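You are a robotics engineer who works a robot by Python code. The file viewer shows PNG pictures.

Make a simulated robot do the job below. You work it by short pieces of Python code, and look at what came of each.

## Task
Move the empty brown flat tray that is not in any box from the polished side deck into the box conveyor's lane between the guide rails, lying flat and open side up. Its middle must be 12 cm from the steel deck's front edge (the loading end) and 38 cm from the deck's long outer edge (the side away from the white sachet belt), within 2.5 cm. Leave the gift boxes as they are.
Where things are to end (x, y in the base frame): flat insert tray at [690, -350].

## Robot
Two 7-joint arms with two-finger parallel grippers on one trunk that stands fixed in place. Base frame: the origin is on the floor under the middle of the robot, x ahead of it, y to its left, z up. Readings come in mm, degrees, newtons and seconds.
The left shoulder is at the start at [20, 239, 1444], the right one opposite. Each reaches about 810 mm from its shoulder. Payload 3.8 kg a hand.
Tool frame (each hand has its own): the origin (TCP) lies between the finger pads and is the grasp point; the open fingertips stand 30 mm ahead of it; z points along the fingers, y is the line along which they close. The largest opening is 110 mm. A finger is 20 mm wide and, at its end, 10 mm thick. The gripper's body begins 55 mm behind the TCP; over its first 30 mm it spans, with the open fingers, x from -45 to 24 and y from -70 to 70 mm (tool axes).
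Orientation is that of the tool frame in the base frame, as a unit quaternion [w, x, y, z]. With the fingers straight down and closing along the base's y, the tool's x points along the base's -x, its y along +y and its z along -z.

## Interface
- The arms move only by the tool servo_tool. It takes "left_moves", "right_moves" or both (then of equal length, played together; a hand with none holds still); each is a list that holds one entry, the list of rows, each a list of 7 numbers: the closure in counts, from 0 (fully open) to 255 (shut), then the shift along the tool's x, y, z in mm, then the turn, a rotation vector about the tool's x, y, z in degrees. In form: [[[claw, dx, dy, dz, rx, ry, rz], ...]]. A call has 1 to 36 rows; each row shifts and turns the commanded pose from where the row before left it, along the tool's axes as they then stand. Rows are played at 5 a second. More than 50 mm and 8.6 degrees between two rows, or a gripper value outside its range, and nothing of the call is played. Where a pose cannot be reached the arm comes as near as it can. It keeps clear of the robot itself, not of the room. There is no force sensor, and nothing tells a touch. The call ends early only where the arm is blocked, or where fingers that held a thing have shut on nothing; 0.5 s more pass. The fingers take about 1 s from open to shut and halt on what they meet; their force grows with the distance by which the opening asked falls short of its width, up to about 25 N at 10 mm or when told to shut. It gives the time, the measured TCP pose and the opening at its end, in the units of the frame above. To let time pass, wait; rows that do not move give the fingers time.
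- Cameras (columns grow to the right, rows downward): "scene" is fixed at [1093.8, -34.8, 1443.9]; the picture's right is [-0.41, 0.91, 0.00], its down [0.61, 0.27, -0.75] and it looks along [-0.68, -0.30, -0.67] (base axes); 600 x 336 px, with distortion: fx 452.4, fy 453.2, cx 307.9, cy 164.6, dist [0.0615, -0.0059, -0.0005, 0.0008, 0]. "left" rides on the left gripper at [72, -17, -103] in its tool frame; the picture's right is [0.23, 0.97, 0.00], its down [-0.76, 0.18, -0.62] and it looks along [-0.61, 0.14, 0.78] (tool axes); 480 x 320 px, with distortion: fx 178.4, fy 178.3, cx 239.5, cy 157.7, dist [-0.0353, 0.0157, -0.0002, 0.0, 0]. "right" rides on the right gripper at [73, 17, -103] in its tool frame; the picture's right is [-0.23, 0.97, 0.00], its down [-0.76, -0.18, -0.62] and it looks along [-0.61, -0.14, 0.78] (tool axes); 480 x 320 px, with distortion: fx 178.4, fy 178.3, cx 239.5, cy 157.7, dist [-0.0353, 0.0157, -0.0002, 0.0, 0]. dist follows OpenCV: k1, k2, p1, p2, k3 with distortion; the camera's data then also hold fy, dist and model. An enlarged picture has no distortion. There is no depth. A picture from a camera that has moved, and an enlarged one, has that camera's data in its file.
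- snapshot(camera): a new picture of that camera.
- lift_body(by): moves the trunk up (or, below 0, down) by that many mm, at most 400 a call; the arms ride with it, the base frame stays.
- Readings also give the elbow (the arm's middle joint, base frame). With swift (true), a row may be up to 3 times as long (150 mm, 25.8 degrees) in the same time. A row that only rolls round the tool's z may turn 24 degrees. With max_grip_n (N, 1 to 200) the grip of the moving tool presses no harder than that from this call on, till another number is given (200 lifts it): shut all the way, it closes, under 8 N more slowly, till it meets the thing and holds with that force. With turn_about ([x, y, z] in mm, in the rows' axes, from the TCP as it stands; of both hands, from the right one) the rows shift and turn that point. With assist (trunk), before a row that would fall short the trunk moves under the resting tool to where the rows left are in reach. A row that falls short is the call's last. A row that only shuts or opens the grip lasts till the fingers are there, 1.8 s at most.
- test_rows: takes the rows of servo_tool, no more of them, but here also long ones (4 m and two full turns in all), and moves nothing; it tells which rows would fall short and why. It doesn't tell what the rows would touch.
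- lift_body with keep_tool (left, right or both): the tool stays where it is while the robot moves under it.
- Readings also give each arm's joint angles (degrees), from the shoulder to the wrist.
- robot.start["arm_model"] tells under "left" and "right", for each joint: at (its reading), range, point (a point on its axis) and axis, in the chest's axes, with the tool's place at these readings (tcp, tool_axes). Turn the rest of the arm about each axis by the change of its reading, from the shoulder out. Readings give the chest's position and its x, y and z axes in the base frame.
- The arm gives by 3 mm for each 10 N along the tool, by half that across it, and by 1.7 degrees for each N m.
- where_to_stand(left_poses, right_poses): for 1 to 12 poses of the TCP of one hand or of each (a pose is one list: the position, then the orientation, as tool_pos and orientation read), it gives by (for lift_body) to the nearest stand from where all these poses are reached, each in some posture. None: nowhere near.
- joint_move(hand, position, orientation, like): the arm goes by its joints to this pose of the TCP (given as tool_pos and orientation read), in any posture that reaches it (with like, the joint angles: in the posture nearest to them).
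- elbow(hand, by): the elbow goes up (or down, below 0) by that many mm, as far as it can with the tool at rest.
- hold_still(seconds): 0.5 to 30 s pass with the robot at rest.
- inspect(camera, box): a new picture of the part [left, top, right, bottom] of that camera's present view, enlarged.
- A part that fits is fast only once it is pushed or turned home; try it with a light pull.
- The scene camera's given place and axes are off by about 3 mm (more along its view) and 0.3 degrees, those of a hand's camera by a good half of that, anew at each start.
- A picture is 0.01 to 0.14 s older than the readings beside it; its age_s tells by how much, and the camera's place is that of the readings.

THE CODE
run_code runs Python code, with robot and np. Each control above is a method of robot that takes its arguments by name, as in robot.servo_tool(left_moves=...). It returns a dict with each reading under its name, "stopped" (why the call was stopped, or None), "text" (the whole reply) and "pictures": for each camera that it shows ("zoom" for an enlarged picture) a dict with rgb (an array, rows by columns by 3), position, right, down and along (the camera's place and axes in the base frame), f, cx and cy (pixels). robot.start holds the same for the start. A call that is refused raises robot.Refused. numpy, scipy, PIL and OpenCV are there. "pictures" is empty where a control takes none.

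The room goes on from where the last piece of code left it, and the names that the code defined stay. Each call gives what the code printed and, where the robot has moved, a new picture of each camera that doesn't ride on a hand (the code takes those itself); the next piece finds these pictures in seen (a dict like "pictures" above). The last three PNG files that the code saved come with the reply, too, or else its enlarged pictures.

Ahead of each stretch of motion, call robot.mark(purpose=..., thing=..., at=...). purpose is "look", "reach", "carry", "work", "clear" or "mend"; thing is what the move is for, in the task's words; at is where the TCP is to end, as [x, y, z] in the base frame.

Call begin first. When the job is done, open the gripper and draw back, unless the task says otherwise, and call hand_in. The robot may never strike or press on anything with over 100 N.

Request:
begin()

```text
The code runs in /workdir/runs/start0.
t: 0.0
left_tool_pos: [356.3, -34.7, 1032.7]
left_orientation: [0.0, 0.0, 1.0, 0.0]
left_gripper_width: 110.2
left_joint angles: [63.7, 7.3, -98.7, 88.5, -116.3, 78.3, -94.1]
left_elbow: [306.9, 250.9, 1296.9]
right_tool_pos: [270.8, -413.0, 992.3]
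right_orientation: [0.0, 0.0, 1.0, 0.0]
right_gripper_width: 110.0
right_joint angles: [-7.6, 7.0, 27.0, 110.7, 10.1, -106.8, -23.3]
right_elbow: [6.1, -292.9, 1125.8]
trunk travel left (down, up): [-540.0, 30.0]
chest position: [0.8, -0.1, 1443.8]
chest axes: [[1.0, 0.0, 0.0], [0.0, 1.0, 0.0], [0.0, 0.0, 1.0]]
at 0 s; pictures: scene
```

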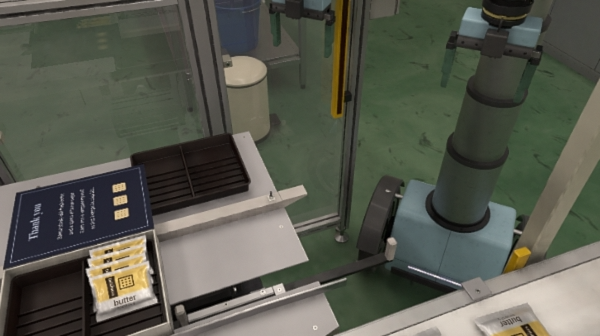

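```python
import cv2, PIL.Image as I
print(robot.start.keys())
print(robot.start['text'])
print(robot.start['arm_model'])
P={}
for c in ['scene','left','right']:
    r=robot.snapshot(camera=c)
    P[c]=r['pictures'][c]
    print(c,{k:v for k,v in P[c].items() if k!='rgb'})
    im=I.fromarray(P[c]['rgb']); im.resize((im.width*2,im.height*2),I.LANCZOS).save(c+'.png')
```

```text
dict_keys(['stopped', 'text', 't', 'left_tool_pos', 'left_orientation', 'left_gripper_width', 'left_joint angles', 'left_elbow', 'right_tool_pos', 'right_orientation', 'right_gripper_width', 'right_joint angles', 'right_elbow', 'trunk travel left (down, up)', 'chest position', 'chest axes', 'pictures', 'arm_model'])
t: 0.0
left_tool_pos: [356.3, -34.7, 1032.7]
left_orientation: [0.0, 0.0, 1.0, 0.0]
left_gripper_width: 110.2
left_joint angles: [63.7, 7.3, -98.7, 88.5, -116.3, 78.3, -94.1]
left_elbow: [306.9, 250.9, 1296.9]
right_tool_pos: [270.8, -413.0, 992.3]
right_orientation: [0.0, 0.0, 1.0, 0.0]
right_gripper_width: 110.0
right_joint angles: [-7.6, 7.0, 27.0, 110.7, 10.1, -106.8, -23.3]
right_elbow: [6.1, -292.9, 1125.8]
trunk travel left (down, up): [-540.0, 30.0]
chest position: [0.8, -0.1, 1443.8]
chest axes: [[1.0, 0.0, 0.0], [0.0, 1.0, 0.0], [0.0, 0.0, 1.0]]
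{'left': {'at': [63.73, 7.33, -98.67, 88.49, -116.3, 78.33, -94.07], 'range': [[-66.0, 170.0], [-23.0, 147.0], [-147.0, 147.0], [2.0, 144.0], [-164.0, 164.0], [-115.0, 115.0], [-172.0, 172.0]], 'point': [[20.0, 169.8, 0.0], [20.0, 238.8, 0.0], [106.0, 251.2, -42.5], [308.1, 251.0, -147.2], [341.0, 162.5, -179.3], [355.2, -35.2, -220.3], [355.2, -35.2, -275.3]], 'axis': [[0.0, -1.0, 0.0], [0.4426, 0.0, 0.8967], [-0.8894, -0.1277, 0.439], [-0.4548, 0.1495, -0.878], [-0.0698, 0.9768, 0.2025], [0.9975, 0.0713, 0.0001], [-0.0001, -0.0002, 1.0]], 'slides': [False, False, False, False, False, False, False], 'tcp': [355.2, -35.2, -410.3], 'tool_axes': [[-1.0, -0.0003, -0.0001], [-0.0003, 1.0, 0.0002], [0.0001, 0.0002, -1.0]]}, 'right': {'at': [-7.6, 7.04, 27.04, 110.73, 10.13, -106.84, -23.3], 'range': [[-66.0, 170.0], [-23.0, 147.0], [-147.0, 147.0], [2.0, 144.0], [-164.0, 164.0], [-115.0, 115.0], [-172.0, 172.0]], 'point': [[20.0, -169.8, 0.0], [20.0, -238.8, 0.0], [7.3, -250.7, -95.1], [4.0, -291.7, -319.0], [93.4, -335.8, -319.3], [271.3, -412.4, -260.7], [271.3, -412.4, -315.7]], 'axis': [[0.0, -1.0, 0.0], [-0.9912, 0.0, 0.1322], [-0.1312, -0.1226, -0.9838], [-0.4362, -0.884, 0.1683], [0.8791, -0.3786, 0.2897], [-0.3955, -0.9184, 0.0], [0.0, 0.0, -1.0]], 'slides': [False, False, False, False, False, False, False], 'tcp': [271.3, -412.4, -450.7], 'tool_axes': [[-1.0, 0.0, 0.0], [0.0, 1.0, 0.0], [0.0, 0.0, -1.0]]}}
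scene {'position': array([1093.8,  -34.8, 1443.9]), 'right': array([-0.407 ,  0.9134,  0.    ]), 'down': array([ 0.6077,  0.2707, -0.7466]), 'along': array([-0.682 , -0.3039, -0.6652]), 'f': 452.4, 'cx': 307.9, 'cy': 164.6, 'fy': 453.2, 'dist': array([ 0.0615, -0.0059, -0.0005,  0.0008,  0.    ]), 'model': 'radial', 'age_s': 0.107}
left {'position': array([ 282.7,  -53.3, 1137.9]), 'right': array([-2.273e-01,  9.739e-01, -1.000e-04]), 'down': array([0.7615, 0.1778, 0.6233]), 'along': array([ 0.6071,  0.1415, -0.782 ]), 'f': 178.4, 'cx': 239.5, 'cy': 157.7, 'fy': 178.3, 'dist': array([-0.0353,  0.0157, -0.0002,  0.    ,  0.    ]), 'model': 'radial', 'age_s': 0.092}
right {'position': array([ 198.8, -395.6, 1097. ]), 'right': array([ 2.273e-01,  9.738e-01, -4.000e-04]), 'down': array([ 0.7615, -0.1775,  0.6234]), 'along': array([ 0.607, -0.142, -0.782]), 'f': 178.4, 'cx': 239.5, 'cy': 157.7, 'fy': 178.3, 'dist': array([-0.0353,  0.0157, -0.0002,  0.    ,  0.    ]), 'model': 'radial', 'age_s': 0.109}
at 0 s; pictures: scene.png, left.png, right.png
```

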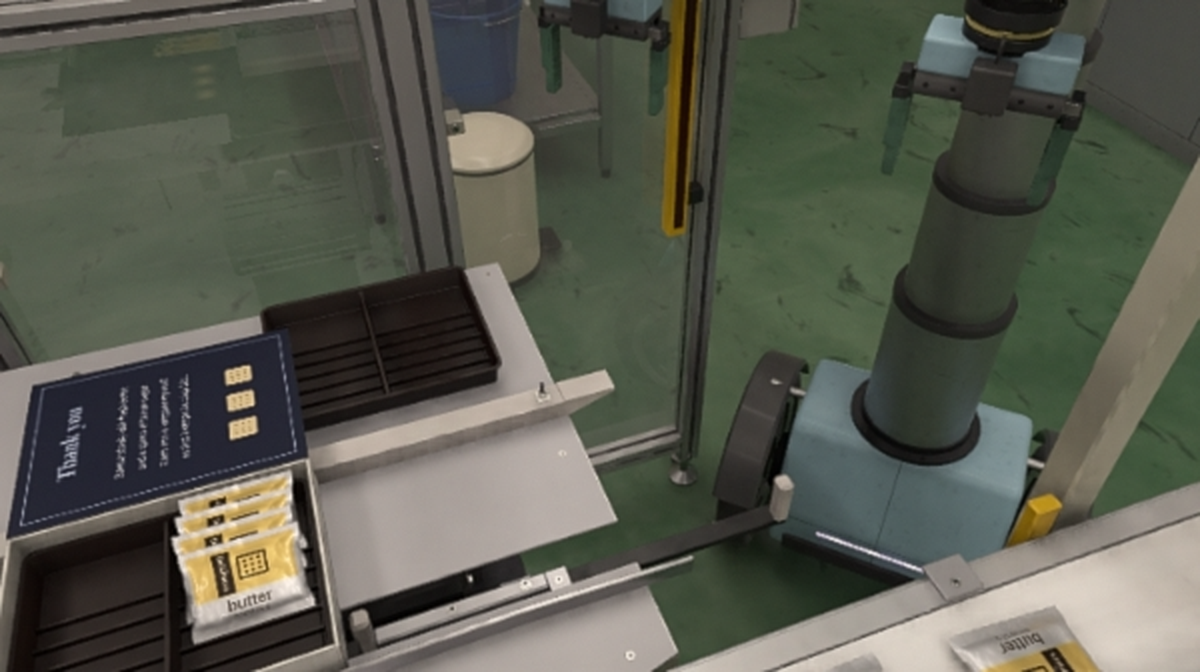

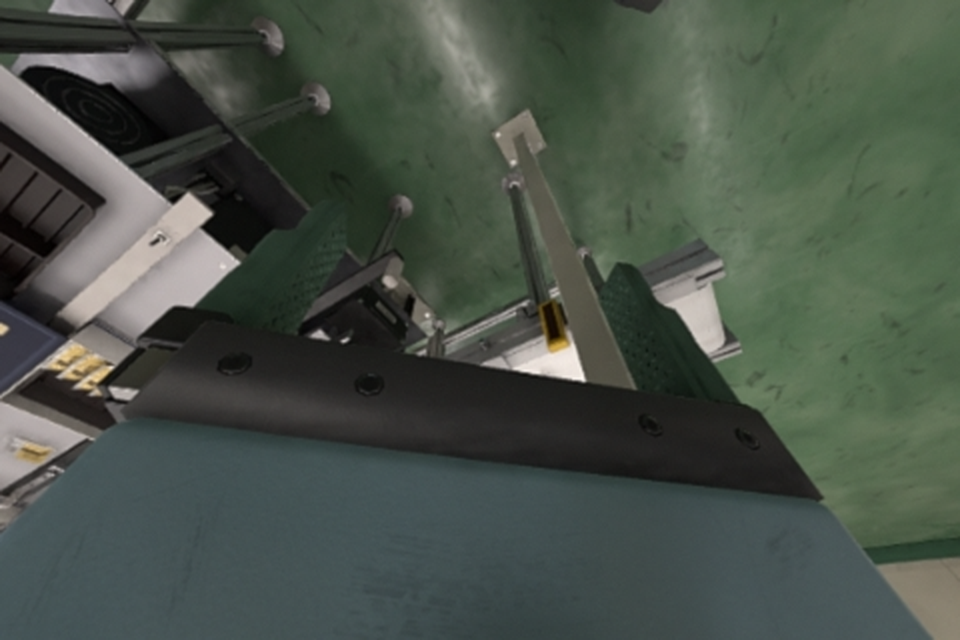

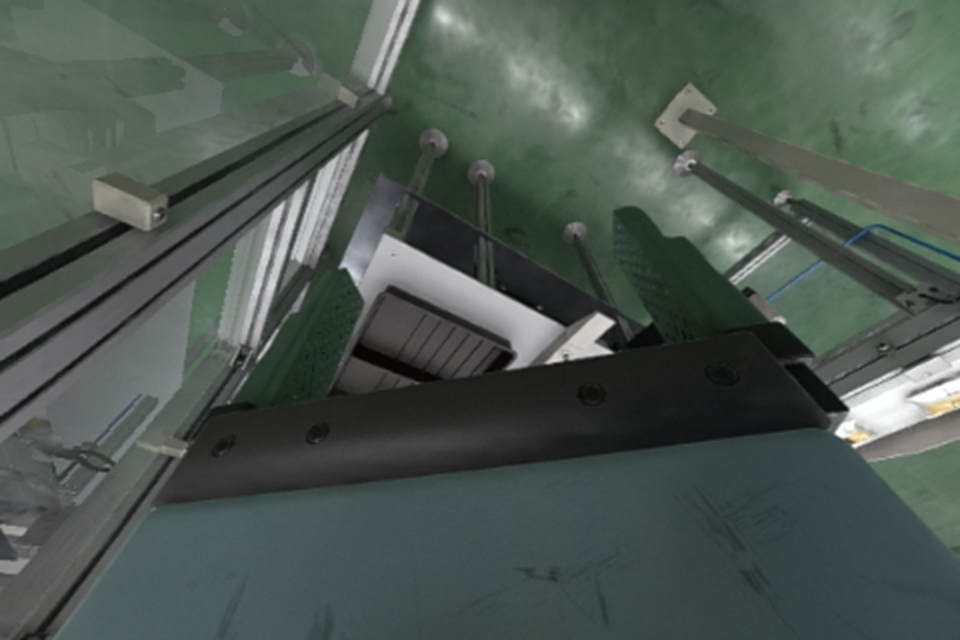

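```python
Z={}
def zoom(c,box,name):
    r=robot.inspect(camera=c,box=box); p=r['pictures']['zoom']; Z[name]=p
    I.fromarray(p['rgb']).save(name+'.png'); print(name,p['rgb'].shape,{k:v for k,v in p.items() if k!='rgb'})
    return p
zoom('scene',[110,110,290,230],'s1')
zoom('scene',[140,170,410,336],'s2')
zoom('scene',[0,140,200,336],'s3')
```

```text
s1 (332, 600, 3) {'position': array([1093.8,  -34.8, 1443.9]), 'right': array([-0.407 ,  0.9134,  0.    ]), 'down': array([ 0.6077,  0.2707, -0.7466]), 'along': array([-0.682 , -0.3039, -0.6652]), 'f': 1255.2, 'cx': 596.4, 'cy': 150.9, 'age_s': 0.107}
s2 (332, 600, 3) {'position': array([1093.8,  -34.8, 1443.9]), 'right': array([-0.407 ,  0.9134,  0.    ]), 'down': array([ 0.6077,  0.2707, -0.7466]), 'along': array([-0.682 , -0.3039, -0.6652]), 'f': 913.7, 'cx': 365.4, 'cy': -10.9, 'age_s': 0.107}
s3 (332, 600, 3) {'position': array([1093.8,  -34.8, 1443.9]), 'right': array([-0.407 ,  0.9134,  0.    ]), 'down': array([ 0.6077,  0.2707, -0.7466]), 'along': array([-0.682 , -0.3039, -0.6652]), 'f': 775.1, 'cx': 530.3, 'cy': 41.8, 'age_s': 0.107}
at 0 s; pictures: s1.png, s2.png, s3.png
```

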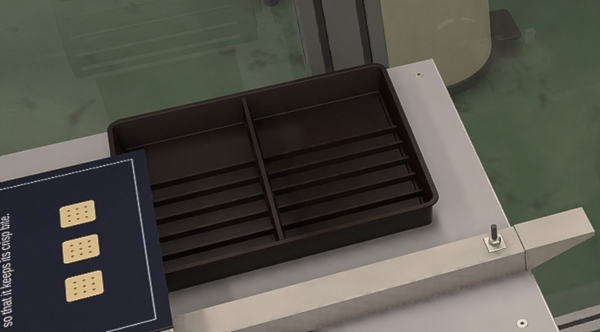

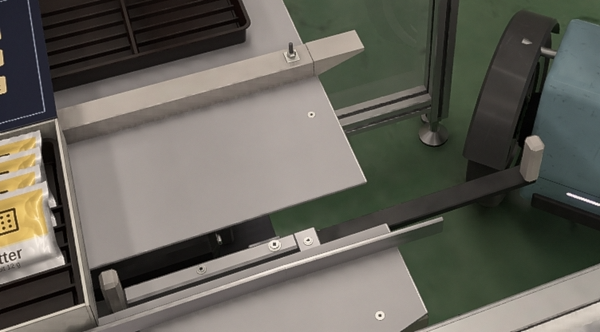

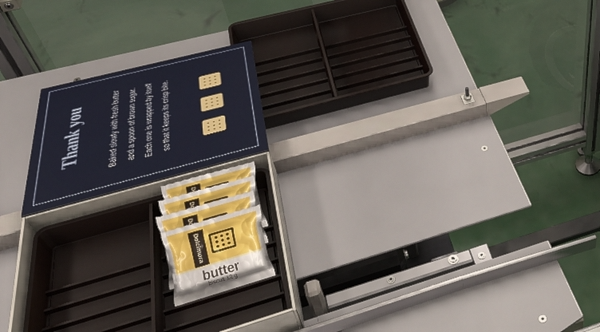

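```python
zoom('right',[150,100,330,220],'r1')
zoom('left',[0,40,150,140],'l1')
zoom('left',[0,110,150,210],'l2')
```

```text
r1 (320, 480, 3) {'position': array([ 198.8, -395.6, 1097. ]), 'right': array([ 2.273e-01,  9.738e-01, -4.000e-04]), 'down': array([ 0.7615, -0.1775,  0.6234]), 'along': array([ 0.607, -0.142, -0.782]), 'f': 470.0, 'cx': 238.6, 'cy': 153.7, 'age_s': 0.109}
l1 (320, 480, 3) {'position': array([ 282.7,  -53.3, 1137.9]), 'right': array([-2.273e-01,  9.739e-01, -1.000e-04]), 'down': array([0.7615, 0.1778, 0.6233]), 'along': array([ 0.6071,  0.1415, -0.782 ]), 'f': 559.0, 'cx': 760.9, 'cy': 375.8, 'age_s': 0.092}
l2 (320, 480, 3) {'position': array([ 282.7,  -53.3, 1137.9]), 'right': array([-2.273e-01,  9.739e-01, -1.000e-04]), 'down': array([0.7615, 0.1778, 0.6233]), 'along': array([ 0.6071,  0.1415, -0.782 ]), 'f': 559.4, 'cx': 761.3, 'cy': 152.3, 'age_s': 0.092}
at 0 s; pictures: r1.png, l1.png, l2.png
```

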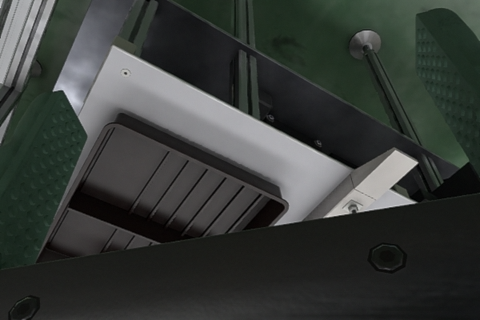

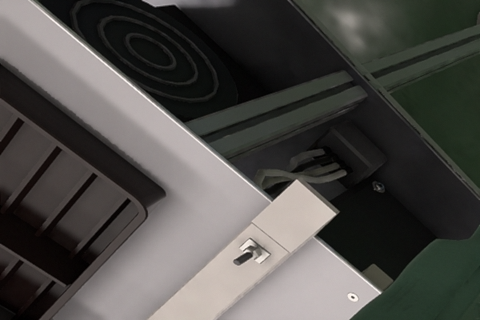

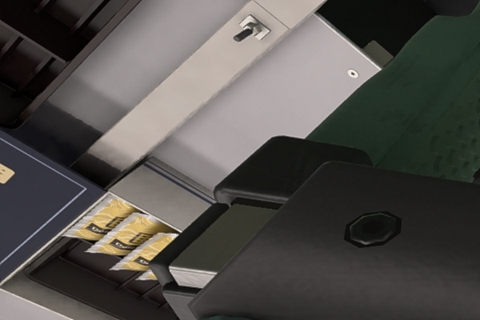

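```python
def ray(p,u,v):
    if 'dist' in p and p.get('dist') is not None:
        K=np.array([[p['f'],0,p['cx']],[0,p.get('fy',p['f']),p['cy']],[0,0,1]])
        x,y=cv2.undistortPoints(np.array([[[u,v]]],float),K,np.array(p['dist'],float))[0,0]
    else:
        x=(u-p['cx'])/p['f']; y=(v-p['cy'])/p['f']
    d=np.array(p['along'])+x*np.array(p['right'])+y*np.array(p['down'])
    return np.array(p['position'],float),d/np.linalg.norm(d)
def tri(*obs):
    A=np.zeros((3,3));b=np.zeros(3);R=[]
    for p,u,v in obs:
        o,d=ray(p,u,v);M=np.eye(3)-np.outer(d,d);A+=M;b+=M@o;R.append((o,M))
    X=np.linalg.solve(A,b)
    return X.round(1),[round(float(np.linalg.norm(M@(X-o))),1) for o,M in R]
def onz(p,u,v,z):
    o,d=ray(p,u,v);return (o+d*(z-o[2])/d[2]).round(1)
def proj(p,X):
    X=np.array(X,float)-p['position'];c=np.array([X@p['right'],X@p['down'],X@p['along']])
    if p.get('dist') is not None:
        K=np.array([[p['f'],0,p['cx']],[0,p.get('fy',p['f']),p['cy']],[0,0,1]])
        return cv2.projectPoints(c[None],np.zeros(3),np.zeros(3),K,np.array(p['dist'],float))[0][0,0]
    return np.array([p['cx']+p['f']*c[0]/c[2],p['cy']+p['f']*c[1]/c[2]])
print('corner',tri((Z['s1'],432,59),(Z['r1'],112,45)))
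print('screw1',tri((Z['s1'],419,74),(Z['r1'],125,72)))
print('screw2',tri((Z['s1'],522,323),(Z['l1'],353,297)))
print('railtip a',tri((Z['s1'],582,207),(Z['l1'],297,180),(Z['r1'],394,148)))
print('railtip b',tri((Z['s1'],594,230),(Z['l1'],338,212),(Z['r1'],418,162)))
print('bolt top',tri((Z['s1'],493,226),(Z['l1'],237,262)))
print('tray rim corner near',tri((Z['s1'],436,201),(Z['l1'],146,211),(Z['r1'],288,204)))
print('tray rim corner far',tri((Z['s1'],383,64),(Z['r1'],108,124)))
```

```text
corner (array([ 335.8, -531.8,  755.9]), [2.2, 2.2])
screw1 (array([ 360.3, -530.7,  756.6]), [2.5, 2.5])
screw2 (array([ 578.1, -320.3,  752.8]), [3.3, 3.3])
railtip a (array([ 473.9, -321. ,  775.3]), [3.0, 3.1, 0.7])
railtip b (array([ 492.7, -301.4,  775.6]), [4.0, 4.1, 0.6])
bolt top (array([ 535.4, -363.6,  793.7]), [3.4, 3.4])
tray rim corner near (array([ 517.2, -422.3,  779.1]), [4.0, 3.3, 1.4])
tray rim corner far (array([ 388.4, -549.3,  783. ]), [0.3, 0.3])
at 0 s; pictures: none, as the robot has not moved
```

```python
zd=755
for n,(k,u,v) in dict(corner=('s1',432,59),outer=('s1',0,157),front1=('s1',510,226),frontend=('s2',366,181),slotedge=('s2',91,269),boxbot=('s2',97,318),rail1bot=('s2',316,74),rail1bot2=('s2',66,143),deck2=('s2',398,247),deck2b=('s2',427,314)).items():
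    print(n,onz(Z[k],u,v,zd))
def topdown(p,z,x0,x1,y0,y1,s=1.0):
    xs=np.arange(x1,x0,-1/s);ys=np.arange(y1,y0,-1/s)
    X,Y=np.meshgrid(xs,ys,indexing='ij')
    W=np.stack([X,Y,np.full_like(X,z)],-1)-p['position']
    c=np.stack([W@p['right'],W@p['down'],W@p['along']],-1)
    x=c[...,0]/c[...,2];y=c[...,1]/c[...,2]
    if p.get('dist') is not None:
        k1,k2,p1,p2,k3=p['dist'];r2=x*x+y*y;f=1+k1*r2+k2*r2*r2
        x,y=x*f+2*p1*x*y+p2*(r2+2*x*x),y*f+p1*(r2+2*y*y)+2*p2*x*y
    u=(p['cx']+p['f']*x).astype('f4');v=(p['cy']+p.get('fy',p['f'])*y).astype('f4')
    u[c[...,2]<=0]=-1
    return cv2.remap(p['rgb'],u,v,cv2.INTER_CUBIC)
im=topdown(P['scene'],zd,250,1050,-900,0,1.0).copy()
for x in range(300,1050,100): cv2.line(im,(0,1050-x),(900,1050-x),(255,255,0),1); cv2.putText(im,str(x),(2,1050-x-2),0,.4,(255,255,0))
for y in range(-800,0,100): cv2.line(im,(-y,0),(-y,800),(255,255,0),1); cv2.putText(im,str(y),(-y+2,12),0,.4,(255,255,0))
cv2.circle(im,(350,1050-690),5,(255,0,0),-1)
I.fromarray(im).save('top.png')
```

```text
corner [ 334.2 -535.1  755. ]
outer [ 593.6 -793.5  755. ]
front1 [ 494.4 -375.   755. ]
frontend [ 629.  -241.3  755. ]
slotedge [ 805.9 -416.5  755. ]
boxbot [ 840.3 -385.   755. ]
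rail1bot [ 527.8 -342.5  755. ]
rail1bot2 [ 705.1 -520.5  755. ]
deck2 [ 680.9 -188.1  755. ]
deck2b [ 728.6 -142.9  755. ]
at 0 s; pictures: top.png
```

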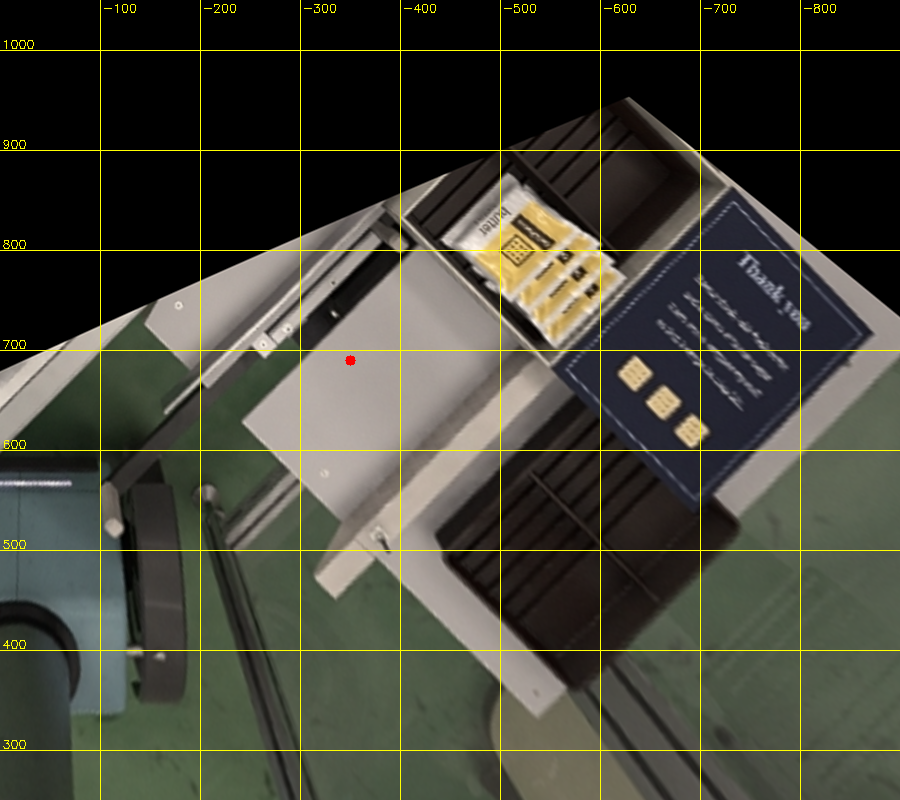

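```python
C0=np.array([335.,-534.]);A=np.array([1,-1])/2**.5;B=np.array([1,1])/2**.5
def ab(X): d=np.array(X[:2])-C0; return np.array([d@A,d@B,X[2]]).round(1)
def W(a,b,z): return np.array([*(C0+a*A+b*B),z])
def zoom(c,box,name,g=1.0,s=2):
    r=robot.inspect(camera=c,box=box); p=r['pictures']['zoom']; Z[name]=p
    im=(255*(p['rgb']/255.)**g).astype('u1')
    im=cv2.resize(im,None,fx=s,fy=s,interpolation=cv2.INTER_CUBIC)
    q=dict(p);q['rgb']=im;q['f']=p['f']*s;q['cx']=(p['cx']+.5)*s-.5;q['cy']=(p['cy']+.5)*s-.5;Z[name]=q
    I.fromarray(im).save(name+'.png')
    return q
zoom('scene',[120,125,270,220],'t1',0.55)
zoom('scene',[155,265,275,336],'t2',0.7)
zoom('scene',[255,230,415,336],'t3',0.7)
```

```text
at 0 s; pictures: t1.png, t2.png, t3.png
```

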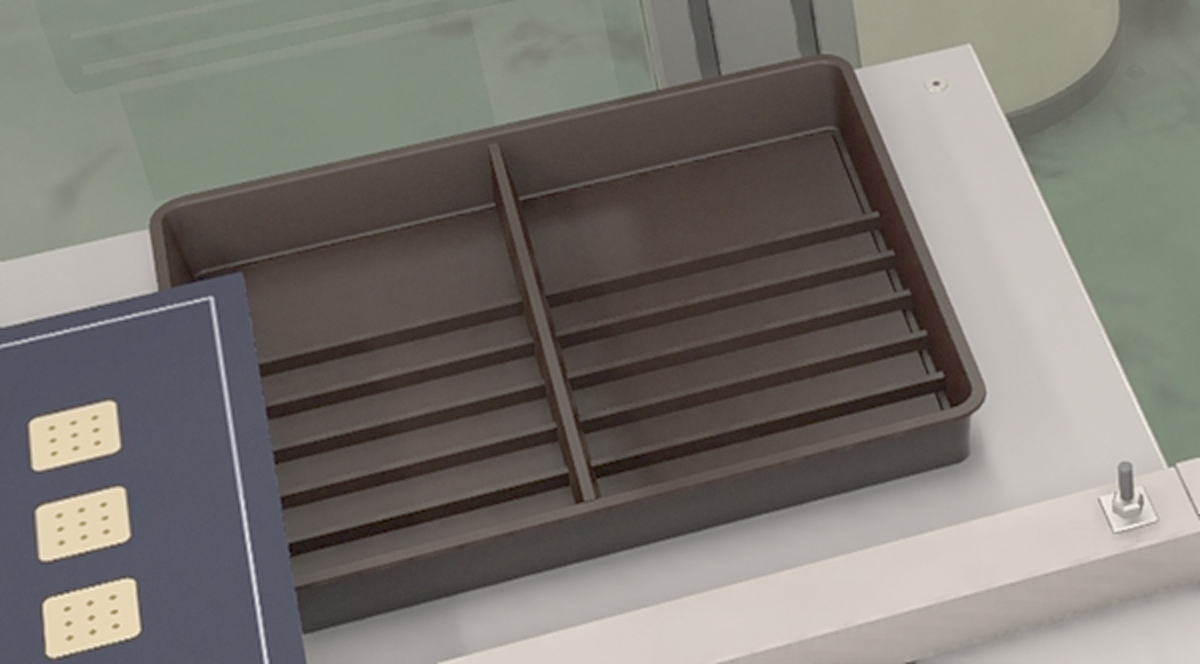

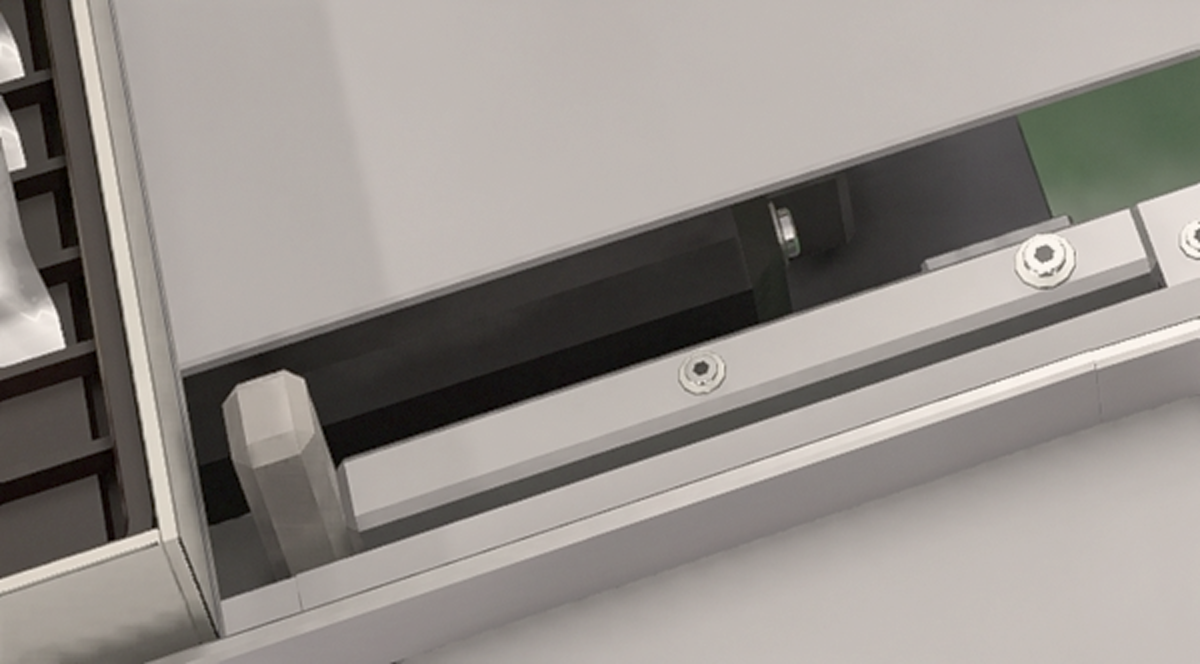

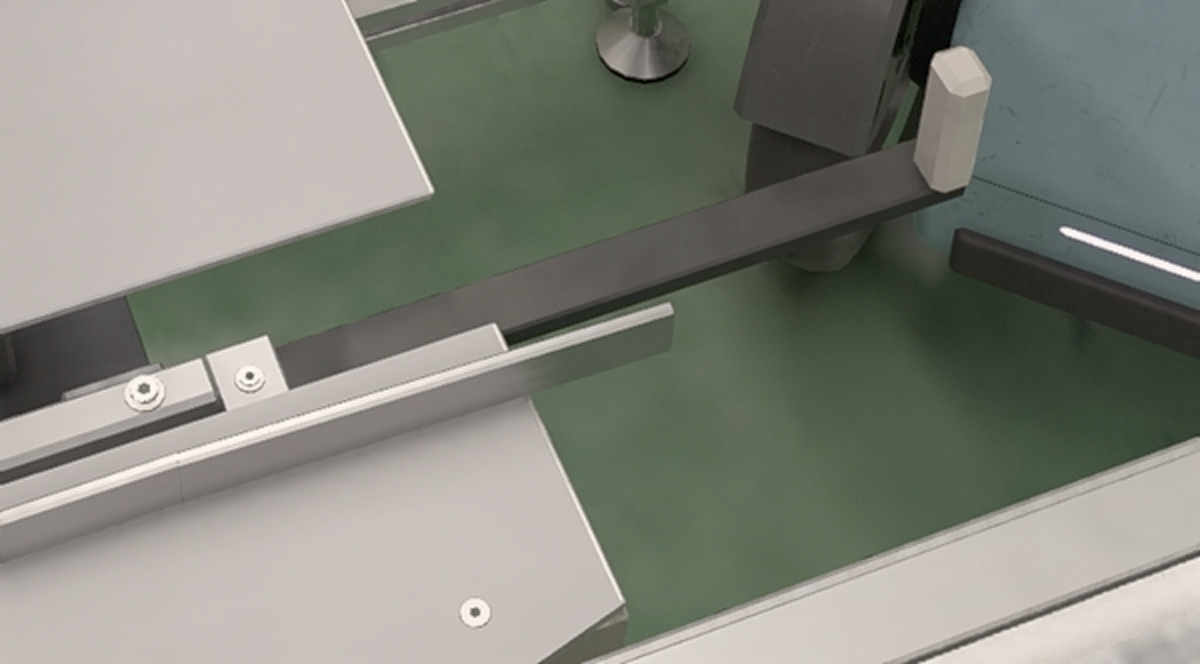

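```python
def show(k,pts,zs):
    for n,(u,v) in pts.items(): print(n,[list(map(float,ab(onz(Z[k],u,v,z)))) for z in zs])
show('t1',dict(corner=(969,44),outer=(0,262),front=(1168,468),screw=(936,85),traybot1=(305,632),traybot2=(945,466),traybot3=(969,450),floor_far1=(205,271),floor_far2=(832,129),floor3=(945,405)),[755])
show('t1',dict(rimfar1=(180,199),rimfar2=(815,56),rimfront1=(853,72),rimfront2=(985,385),rimnear1=(960,416),rimnear2=(297,586),rimback1=(151,228),rimback2=(160,288),div1=(494,147),div2=(589,498)),[780,785,790])
show('t2',dict(slot1=(182,371),slot2=(1199,50),boxbotnear=(220,635),boxbotfar=(112,0),strip1=(222,600),strip2=(1199,277),railbot=(1199,398),railbot2=(410,658)),[755])
show('t2',dict(posttop=(265,410),post_r=(320,425),post_l=(222,405),boxtop=(177,530),boxtop2=(88,0),railtop=(1095,355),railtopin=(225,637),bar=(345,460),bar2=(1130,210)),[745,755,775,785,795])
show('t3',dict(deckc=(433,190),strip=(495,324),railbot=(528,398),postbot=(945,185),posttop=(960,68),railend_top=(670,305),railend_bot=(670,349)),[735,745,755,775,785])
```

```text
corner [[0.3, -2.0, 755.0]]
outer [[328.8, -2.3, 755.0]]
front [[0.1, 225.8, 755.0]]
screw [[17.4, 16.7, 755.0]]
traybot1 [[254.8, 200.0, 755.0]]
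traybot2 [[63.6, 200.5, 755.0]]
traybot3 [[54.9, 196.4, 755.0]]
floor_far1 [[266.4, 26.4, 755.0]]
floor_far2 [[57.2, 27.6, 755.0]]
floor3 [[56.6, 174.4, 755.0]]
rimfar1 [[267.4, 18.5, 780.0], [266.8, 25.1, 785.0], [266.2, 31.6, 790.0]]
rimfar2 [[57.9, 18.0, 780.0], [58.8, 24.6, 785.0], [59.8, 31.2, 790.0]]
rimfront1 [[47.9, 31.3, 780.0], [48.9, 37.8, 785.0], [49.9, 44.3, 790.0]]
rimfront2 [[47.6, 196.2, 780.0], [48.6, 201.5, 785.0], [49.6, 206.8, 790.0]]
rimnear1 [[58.3, 206.6, 780.0], [59.2, 211.8, 785.0], [60.2, 216.9, 790.0]]
rimnear2 [[252.2, 206.3, 780.0], [251.7, 211.4, 785.0], [251.2, 216.6, 790.0]]
rimback1 [[277.5, 30.1, 780.0], [276.8, 36.6, 785.0], [276.1, 43.0, 790.0]]
rimback2 [[277.3, 61.0, 780.0], [276.6, 67.2, 785.0], [275.9, 73.4, 790.0]]
div1 [[168.2, 28.2, 780.0], [168.3, 34.6, 785.0], [168.4, 41.2, 790.0]]
div2 [[168.5, 201.0, 780.0], [168.6, 206.3, 785.0], [168.7, 211.4, 790.0]]
slot1 [[250.7, 415.8, 755.0]]
slot2 [[57.8, 415.8, 755.0]]
boxbotnear [[252.2, 469.5, 755.0]]
boxbotfar [[251.5, 329.0, 755.0]]
strip1 [[250.9, 463.2, 755.0]]
strip2 [[73.4, 463.2, 755.0]]
railbot [[81.2, 486.6, 755.0]]
railbot2 [[222.5, 485.3, 755.0]]
posttop [[238.8, 422.4, 745.0], [238.1, 429.0, 755.0], [236.5, 442.4, 775.0], [235.7, 449.1, 785.0], [234.9, 455.8, 795.0]]
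post_r [[230.0, 429.0, 745.0], [229.4, 435.6, 755.0], [228.0, 448.7, 775.0], [227.3, 455.3, 785.0], [226.7, 461.9, 795.0]]
post_l [[246.0, 418.5, 745.0], [245.1, 425.3, 755.0], [243.3, 438.8, 775.0], [242.4, 445.5, 785.0], [241.5, 452.3, 795.0]]
boxtop [[257.2, 440.7, 745.0], [256.3, 447.0, 755.0], [254.1, 459.9, 775.0], [253.1, 466.3, 785.0], [251.9, 472.7, 795.0]]
boxtop2 [[257.0, 319.2, 745.0], [255.9, 327.3, 755.0], [253.8, 343.7, 775.0], [252.7, 351.9, 785.0], [251.7, 360.0, 795.0]]
railtop [[94.8, 465.6, 745.0], [96.0, 471.6, 755.0], [98.6, 483.8, 775.0], [99.8, 489.9, 785.0], [101.1, 496.0, 795.0]]
railtopin [[252.4, 464.1, 745.0], [251.4, 470.2, 755.0], [249.5, 482.4, 775.0], [248.5, 488.5, 785.0], [247.5, 494.6, 795.0]]
bar [[227.0, 437.6, 745.0], [226.4, 444.1, 755.0], [225.1, 456.9, 775.0], [224.6, 463.4, 785.0], [223.9, 469.9, 795.0]]
bar2 [[79.5, 438.5, 745.0], [81.0, 445.0, 755.0], [83.9, 457.9, 775.0], [85.3, 464.4, 785.0], [86.9, 470.9, 795.0]]
deckc [[-4.7, 400.9, 735.0], [-2.1, 407.7, 745.0], [0.6, 414.6, 755.0], [5.9, 428.4, 775.0], [8.5, 435.3, 785.0]]
strip [[-4.6, 451.2, 735.0], [-2.0, 457.4, 745.0], [0.7, 463.6, 755.0], [6.0, 476.0, 775.0], [8.6, 482.1, 785.0]]
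railbot [[-4.2, 477.1, 735.0], [-1.6, 483.0, 745.0], [1.1, 488.8, 755.0], [6.4, 500.4, 775.0], [9.1, 506.2, 785.0]]
postbot [[-149.5, 454.4, 735.0], [-144.7, 460.5, 745.0], [-140.0, 466.7, 755.0], [-130.6, 478.9, 775.0], [-126.0, 485.1, 785.0]]
posttop [[-175.4, 416.6, 735.0], [-170.3, 423.2, 745.0], [-165.3, 429.9, 755.0], [-155.1, 443.2, 775.0], [-150.1, 449.9, 785.0]]
railend_top [[-54.4, 463.4, 735.0], [-51.1, 469.4, 745.0], [-47.7, 475.4, 755.0], [-41.0, 487.5, 775.0], [-37.6, 493.4, 785.0]]
railend_bot [[-48.2, 476.9, 735.0], [-45.0, 482.7, 745.0], [-41.7, 488.5, 755.0], [-35.1, 500.1, 775.0], [-31.9, 505.9, 785.0]]
at 0 s; pictures: none, as the robot has not moved
```

```python
def ona(p,u,v,a):
    o,d=ray(p,u,v);t=(a-(o[:2]-C0)@A)/(d[:2]@A);return o+d*t
def onb(p,u,v,b):
    o,d=ray(p,u,v);t=(b-(o[:2]-C0)@B)/(d[:2]@B);return o+d*t
for z in [820,850,880,910,940,970]:
    print(z,ab(onz(Z['t1'],243,273,z)),ab(onz(Z['s3'],41,89,z)))
print('hinge',ab(onz(Z['s3'],268,151,790)),ab(onz(Z['s3'],22,217,790)))
print('hinge tri',ab(tri((Z['s3'],268,151),(Z['l2'],107,191))[0]))
print('fence foot',ab(onz(P['right'],385/2,102/2,0)),onz(P['right'],385/2,102/2,0))
print('fence foot scene',onz(P['scene'],683/2,474/2,0),ab(onz(P['scene'],683/2,474/2,0)))
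zoom('left',[160,110,240,180],'l3',0.7)
zoom('right',[0,0,240,260],'r2',0.7)
zoom('left',[0,130,80,220],'l4',0.7)
```

```text
820 [248.1 112.8 820. ] [479.  112.3 820. ]
850 [245.  150.1 850. ] [464.9 149.6 850. ]
880 [241.9 187.5 880. ] [450.6 187.  880. ]
910 [238.9 224.9 910. ] [436.4 224.4 910. ]
940 [235.7 262.2 940. ] [422.1 261.8 940. ]
970 [232.6 299.5 970. ] [408.  299.1 970. ]
hinge [253.3 269.3 790. ] [496.2 268.8 790. ]
hinge tri [251.  281.  797.6]
fence foot [  59.5 -138.3    0. ] [ 279.3 -673.9    0. ]
fence foot scene [ -38.9 -390.2    0. ] [-366.1 -162.7    0. ]
at 0 s; pictures: l3.png, r2.png, l4.png
```

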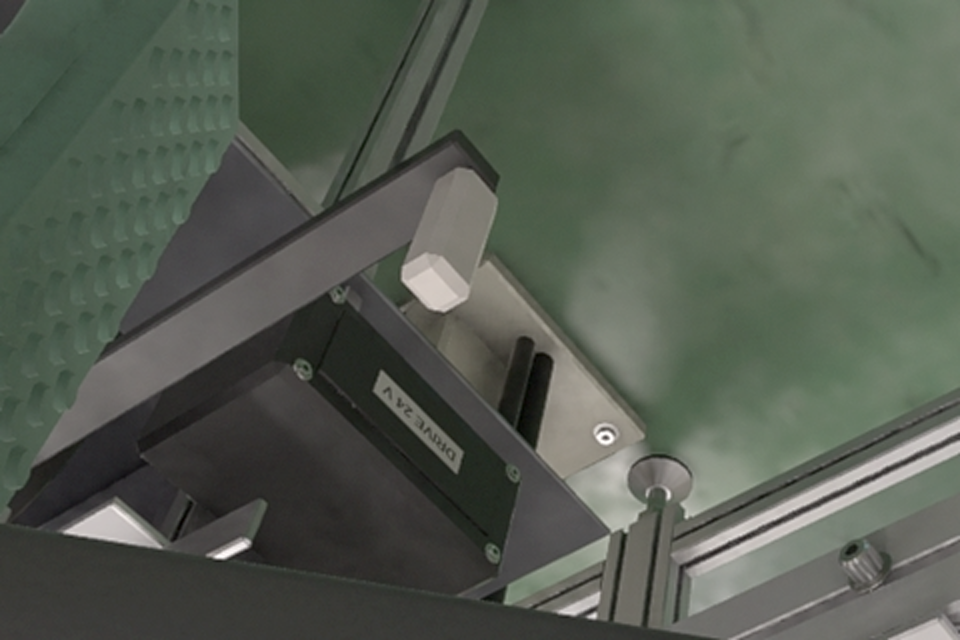

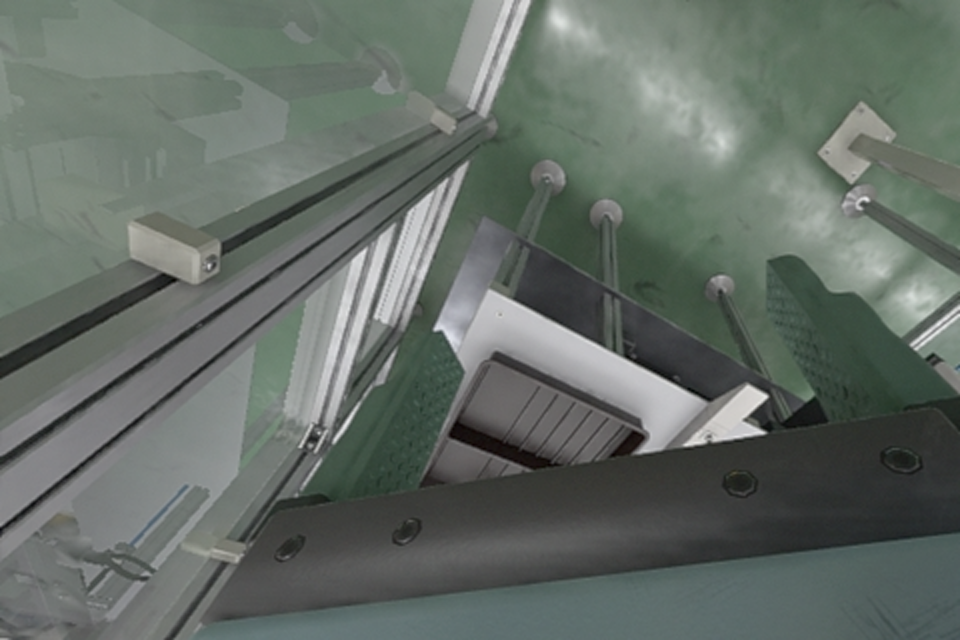

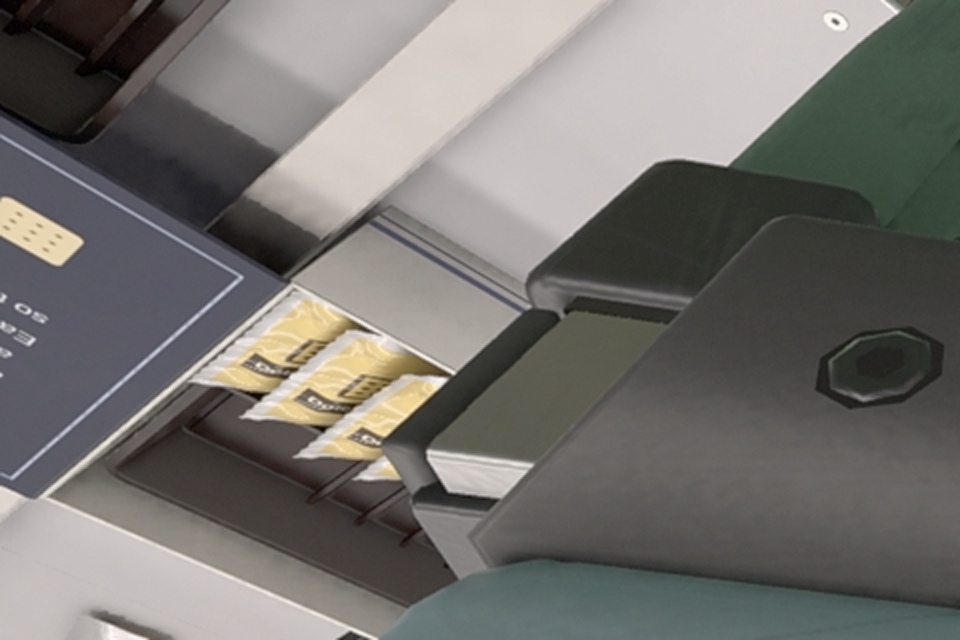

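```python
from scipy.spatial.transform import Rotation as Rot, Slerp
X,e=tri((Z['l3'],435,282),(Z['t3'],960,68));print('front post top',X,ab(X),e)
X,e=tri((Z['l3'],247,542),(Z['t3'],670,305));print('rail2 end',X,ab(X),e)
X,e=tri((Z['l3'],117,498),(Z['t3'],495,324));print('strip corner',X,ab(X),e)
X,e=tri((P['scene'],227.5,62),(Z['r2'],209,264));print('fence bracket',X,ab(X),e)
print('beige post foot',onz(P['left'],260,69,0),onz(P['right'],343,58,0))
print('belt leg foot',onz(P['left'],257,91,0),onz(P['right'],343,82,0))
X,e=tri((P['scene'],523,252),(P['left'],278,173));print('yellow',X,ab(X),e)
def Rtool(th,flip=False):
    t=np.radians(th);z=np.array([*(B*np.sin(t)),-np.cos(t)]);y=np.array([*(-A),0])*(-1 if flip else 1);x=np.cross(y,z)
    return np.stack([x,y,z],1)
def quat(R): q=Rot.from_matrix(R).as_quat();return [q[3],*q[:3]]
def Rq(q): return Rot.from_quat([*q[1:],q[0]]).as_matrix()
for th in [0,15,20,25,30]:
  for d in [0,-45]:
    R=Rtool(th);ps=[[*map(float,W(a,b+d,z)-30*R[:,2]),*map(float,quat(R))] for a,b,z in [(168.4,112.4,830),(168.4,112.4,764),(114,112.4,830),(114,380,830),(114,380,764)]]
    try: print(th,d,robot.where_to_stand(right_poses=ps)['text'])
    except Exception as ex: print(th,d,ex)
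zoom('scene',[180,0,420,135],'f1',0.7)
zoom('scene',[420,60,600,336],'f2',0.8)
```

```text
front post top [ 538.5 -108.1  774.3] [-157.3  445.1  774.3] [2.8, 2.8]
rail2 end [ 649.1 -157.8  771.7] [-43.9 488.1 771.7] [3.1, 3.1]
strip corner [ 661.  -204.4  750. ] [ -2.5 463.6 750. ] [3.5, 3.5]
fence bracket [ 241.1 -632.2  872.9] [   3.  -135.8  872.9] [5.1, 5.1]
beige post foot [489.5 118.4   0. ] [496.3 119.1   0. ]
belt leg foot [616.9 137.8   0. ] [629.9 134.3   0. ]
yellow [532.9  94.5 845.7] [-304.5  584.4  845.7] [0.4, 0.4]
0 0 by: None
0 -45 by: None
15 0 by: None
15 -45 by: None
20 0 by: None
20 -45 by: None
25 0 by: None
25 -45 by: None
30 0 by: None
30 -45 by: None
at 0 s; pictures: scene, f1.png, f2.png
```

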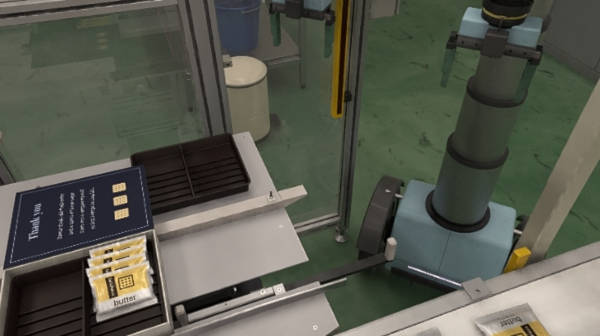

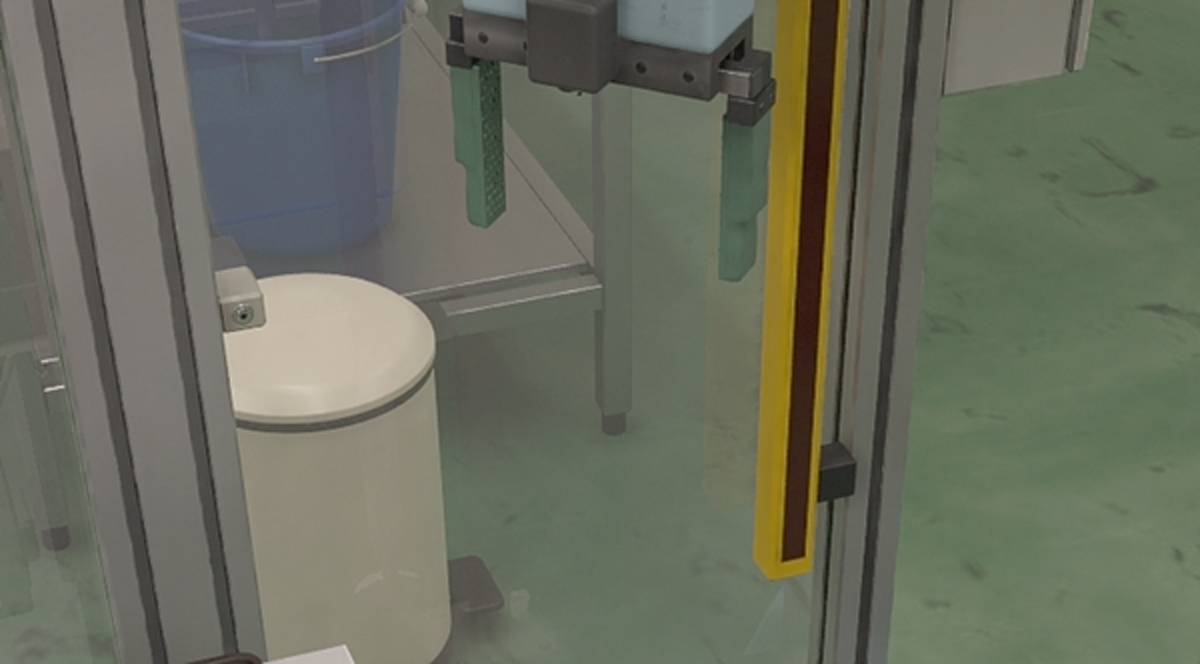

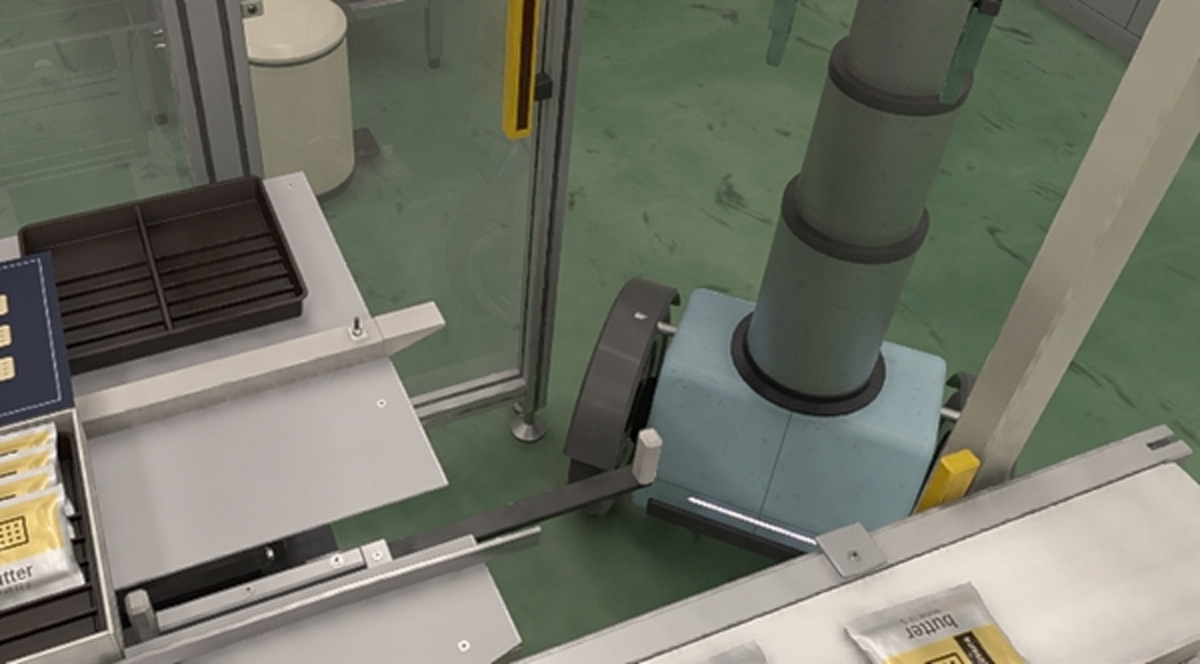

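```python
from scipy.optimize import least_squares
AM=robot.start['arm_model']
def fk(q,hand='right',chest=np.array([0.8,-0.1,1443.8])):
    m=AM[hand];R=np.eye(3);t=np.zeros(3);pts=[]
    for i in range(7):
        p=np.array(m['point'][i]);ax=np.array(m['axis'][i]);ax/=np.linalg.norm(ax)
        pts.append(R@p+t+chest)
        Ri=Rot.from_rotvec(ax*np.radians(q[i]-m['at'][i])).as_matrix()
        t=R@(p-Ri@p)+t;R=R@Ri
    return R@np.array(m['tcp'])+t+chest,R@np.array(m['tool_axes']).T,np.array(pts)
q0=np.array(AM['right']['at'])
for e in [2,5,10,15,20,25,30,40,50,60]:
    q=q0.copy();q[3]=e;p,R,pts=fk(q);print(e,np.linalg.norm(pts[5]-pts[1]).round(1))
def pose(p,R): return [*map(float,p),*map(float,quat(R))]
for th,d in [(20,-50),(30,-50),(40,-50)]:
  R=Rtool(th)
  for a,b,z in [(168.4,112.4,764),(114,112.4,830),(114,380,764)]:
    print(th,d,a,b,robot.where_to_stand(right_poses=[pose(W(a,b+d,z)-30*R[:,2],R)])['text'])
R=Rtool(0)
for a,b in [(50,112),(100,112),(130,112),(150,112),(-4,380),(108,289),(163,21)]:
    print(a,b,robot.where_to_stand(right_poses=[pose(W(a,b,790),R)])['text'])
```

```text
2 620.9
5 621.9
10 622.8
15 622.4
20 620.8
25 618.1
30 614.2
40 602.9
50 587.0
60 566.6
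20 -50 168.4 112.4 by: None
20 -50 114 112.4 by: -400.0
20 -50 114 380 by: None
30 -50 168.4 112.4 by: None
30 -50 114 112.4 by: -400.0
30 -50 114 380 by: None
40 -50 168.4 112.4 by: None
40 -50 114 112.4 by: -400.0
40 -50 114 380 by: -500.0
50 112 by: -400.0
100 112 by: -400.0
130 112 by: -400.0
150 112 by: None
-4 380 by: -400.0
108 289 by: None
163 21 by: None
at 0 s; pictures: scene
```

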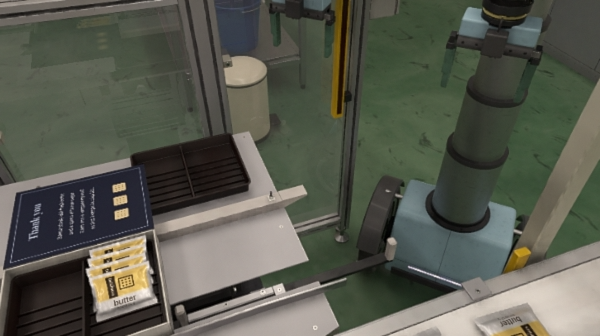

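```python
st=robot.start
p0=np.array(st['right_tool_pos']);R0=Rq(st['right_orientation'])
def row(pa,Ra,pb,Rb,c=0): return [float(c),*map(float,Ra.T@(pb-pa)),*map(float,np.degrees(Rot.from_matrix(Ra.T@Rb).as_rotvec()))]
sh=np.array([20.8,-238.9,1443.8])
for r in [570,585,590,595,600,605,610,615,620]:
    p=sh+np.array([*(A*r),-190])
    t=robot.test_rows(right_moves=[[row(p0,R0,p,Rtool(0))]]);print(r,t['text'])
print(t)
```

```text
570 every row is in reach
585 every row is in reach
590 every row is in reach
595 every row is in reach
600 every row is in reach
605 every row is in reach
610 every row is in reach
615 every row is in reach
620 every row is in reach
{'stopped': None, 'text': 'every row is in reach', 'every row is in reach': '', 'pictures': {}}
at 0 s; pictures: scene
```

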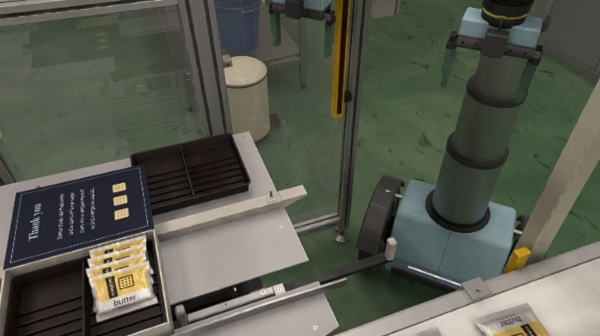

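```python
zoom('left',[250,100,400,200],'l5',0.8)
zoom('scene',[480,215,600,300],'f3',0.9)
zoom('scene',[320,0,430,60],'f4',0.7)
show('t1',dict(r1=(700,262),r1e=(876,213),r2=(891,252),r3=(908,291),r4=(925,332),r5=(942,373),r1b=(556,305),r1t=(552,294)),[757,762])
```

```text
r1 [[114.3, 82.4, 757.0], [114.8, 88.2, 762.0]]
r1e [[54.4, 78.9, 757.0], [55.4, 84.8, 762.0]]
r2 [[54.7, 99.9, 757.0], [55.6, 105.6, 762.0]]
r3 [[54.3, 120.6, 757.0], [55.2, 126.2, 762.0]]
r4 [[54.2, 141.7, 757.0], [55.2, 147.1, 762.0]]
r5 [[54.1, 162.1, 757.0], [55.0, 167.4, 762.0]]
r1b [[162.1, 86.5, 757.0], [162.2, 92.3, 762.0]]
r1t [[162.4, 80.8, 757.0], [162.4, 86.6, 762.0]]
at 0 s; pictures: l5.png, f3.png, f4.png
```

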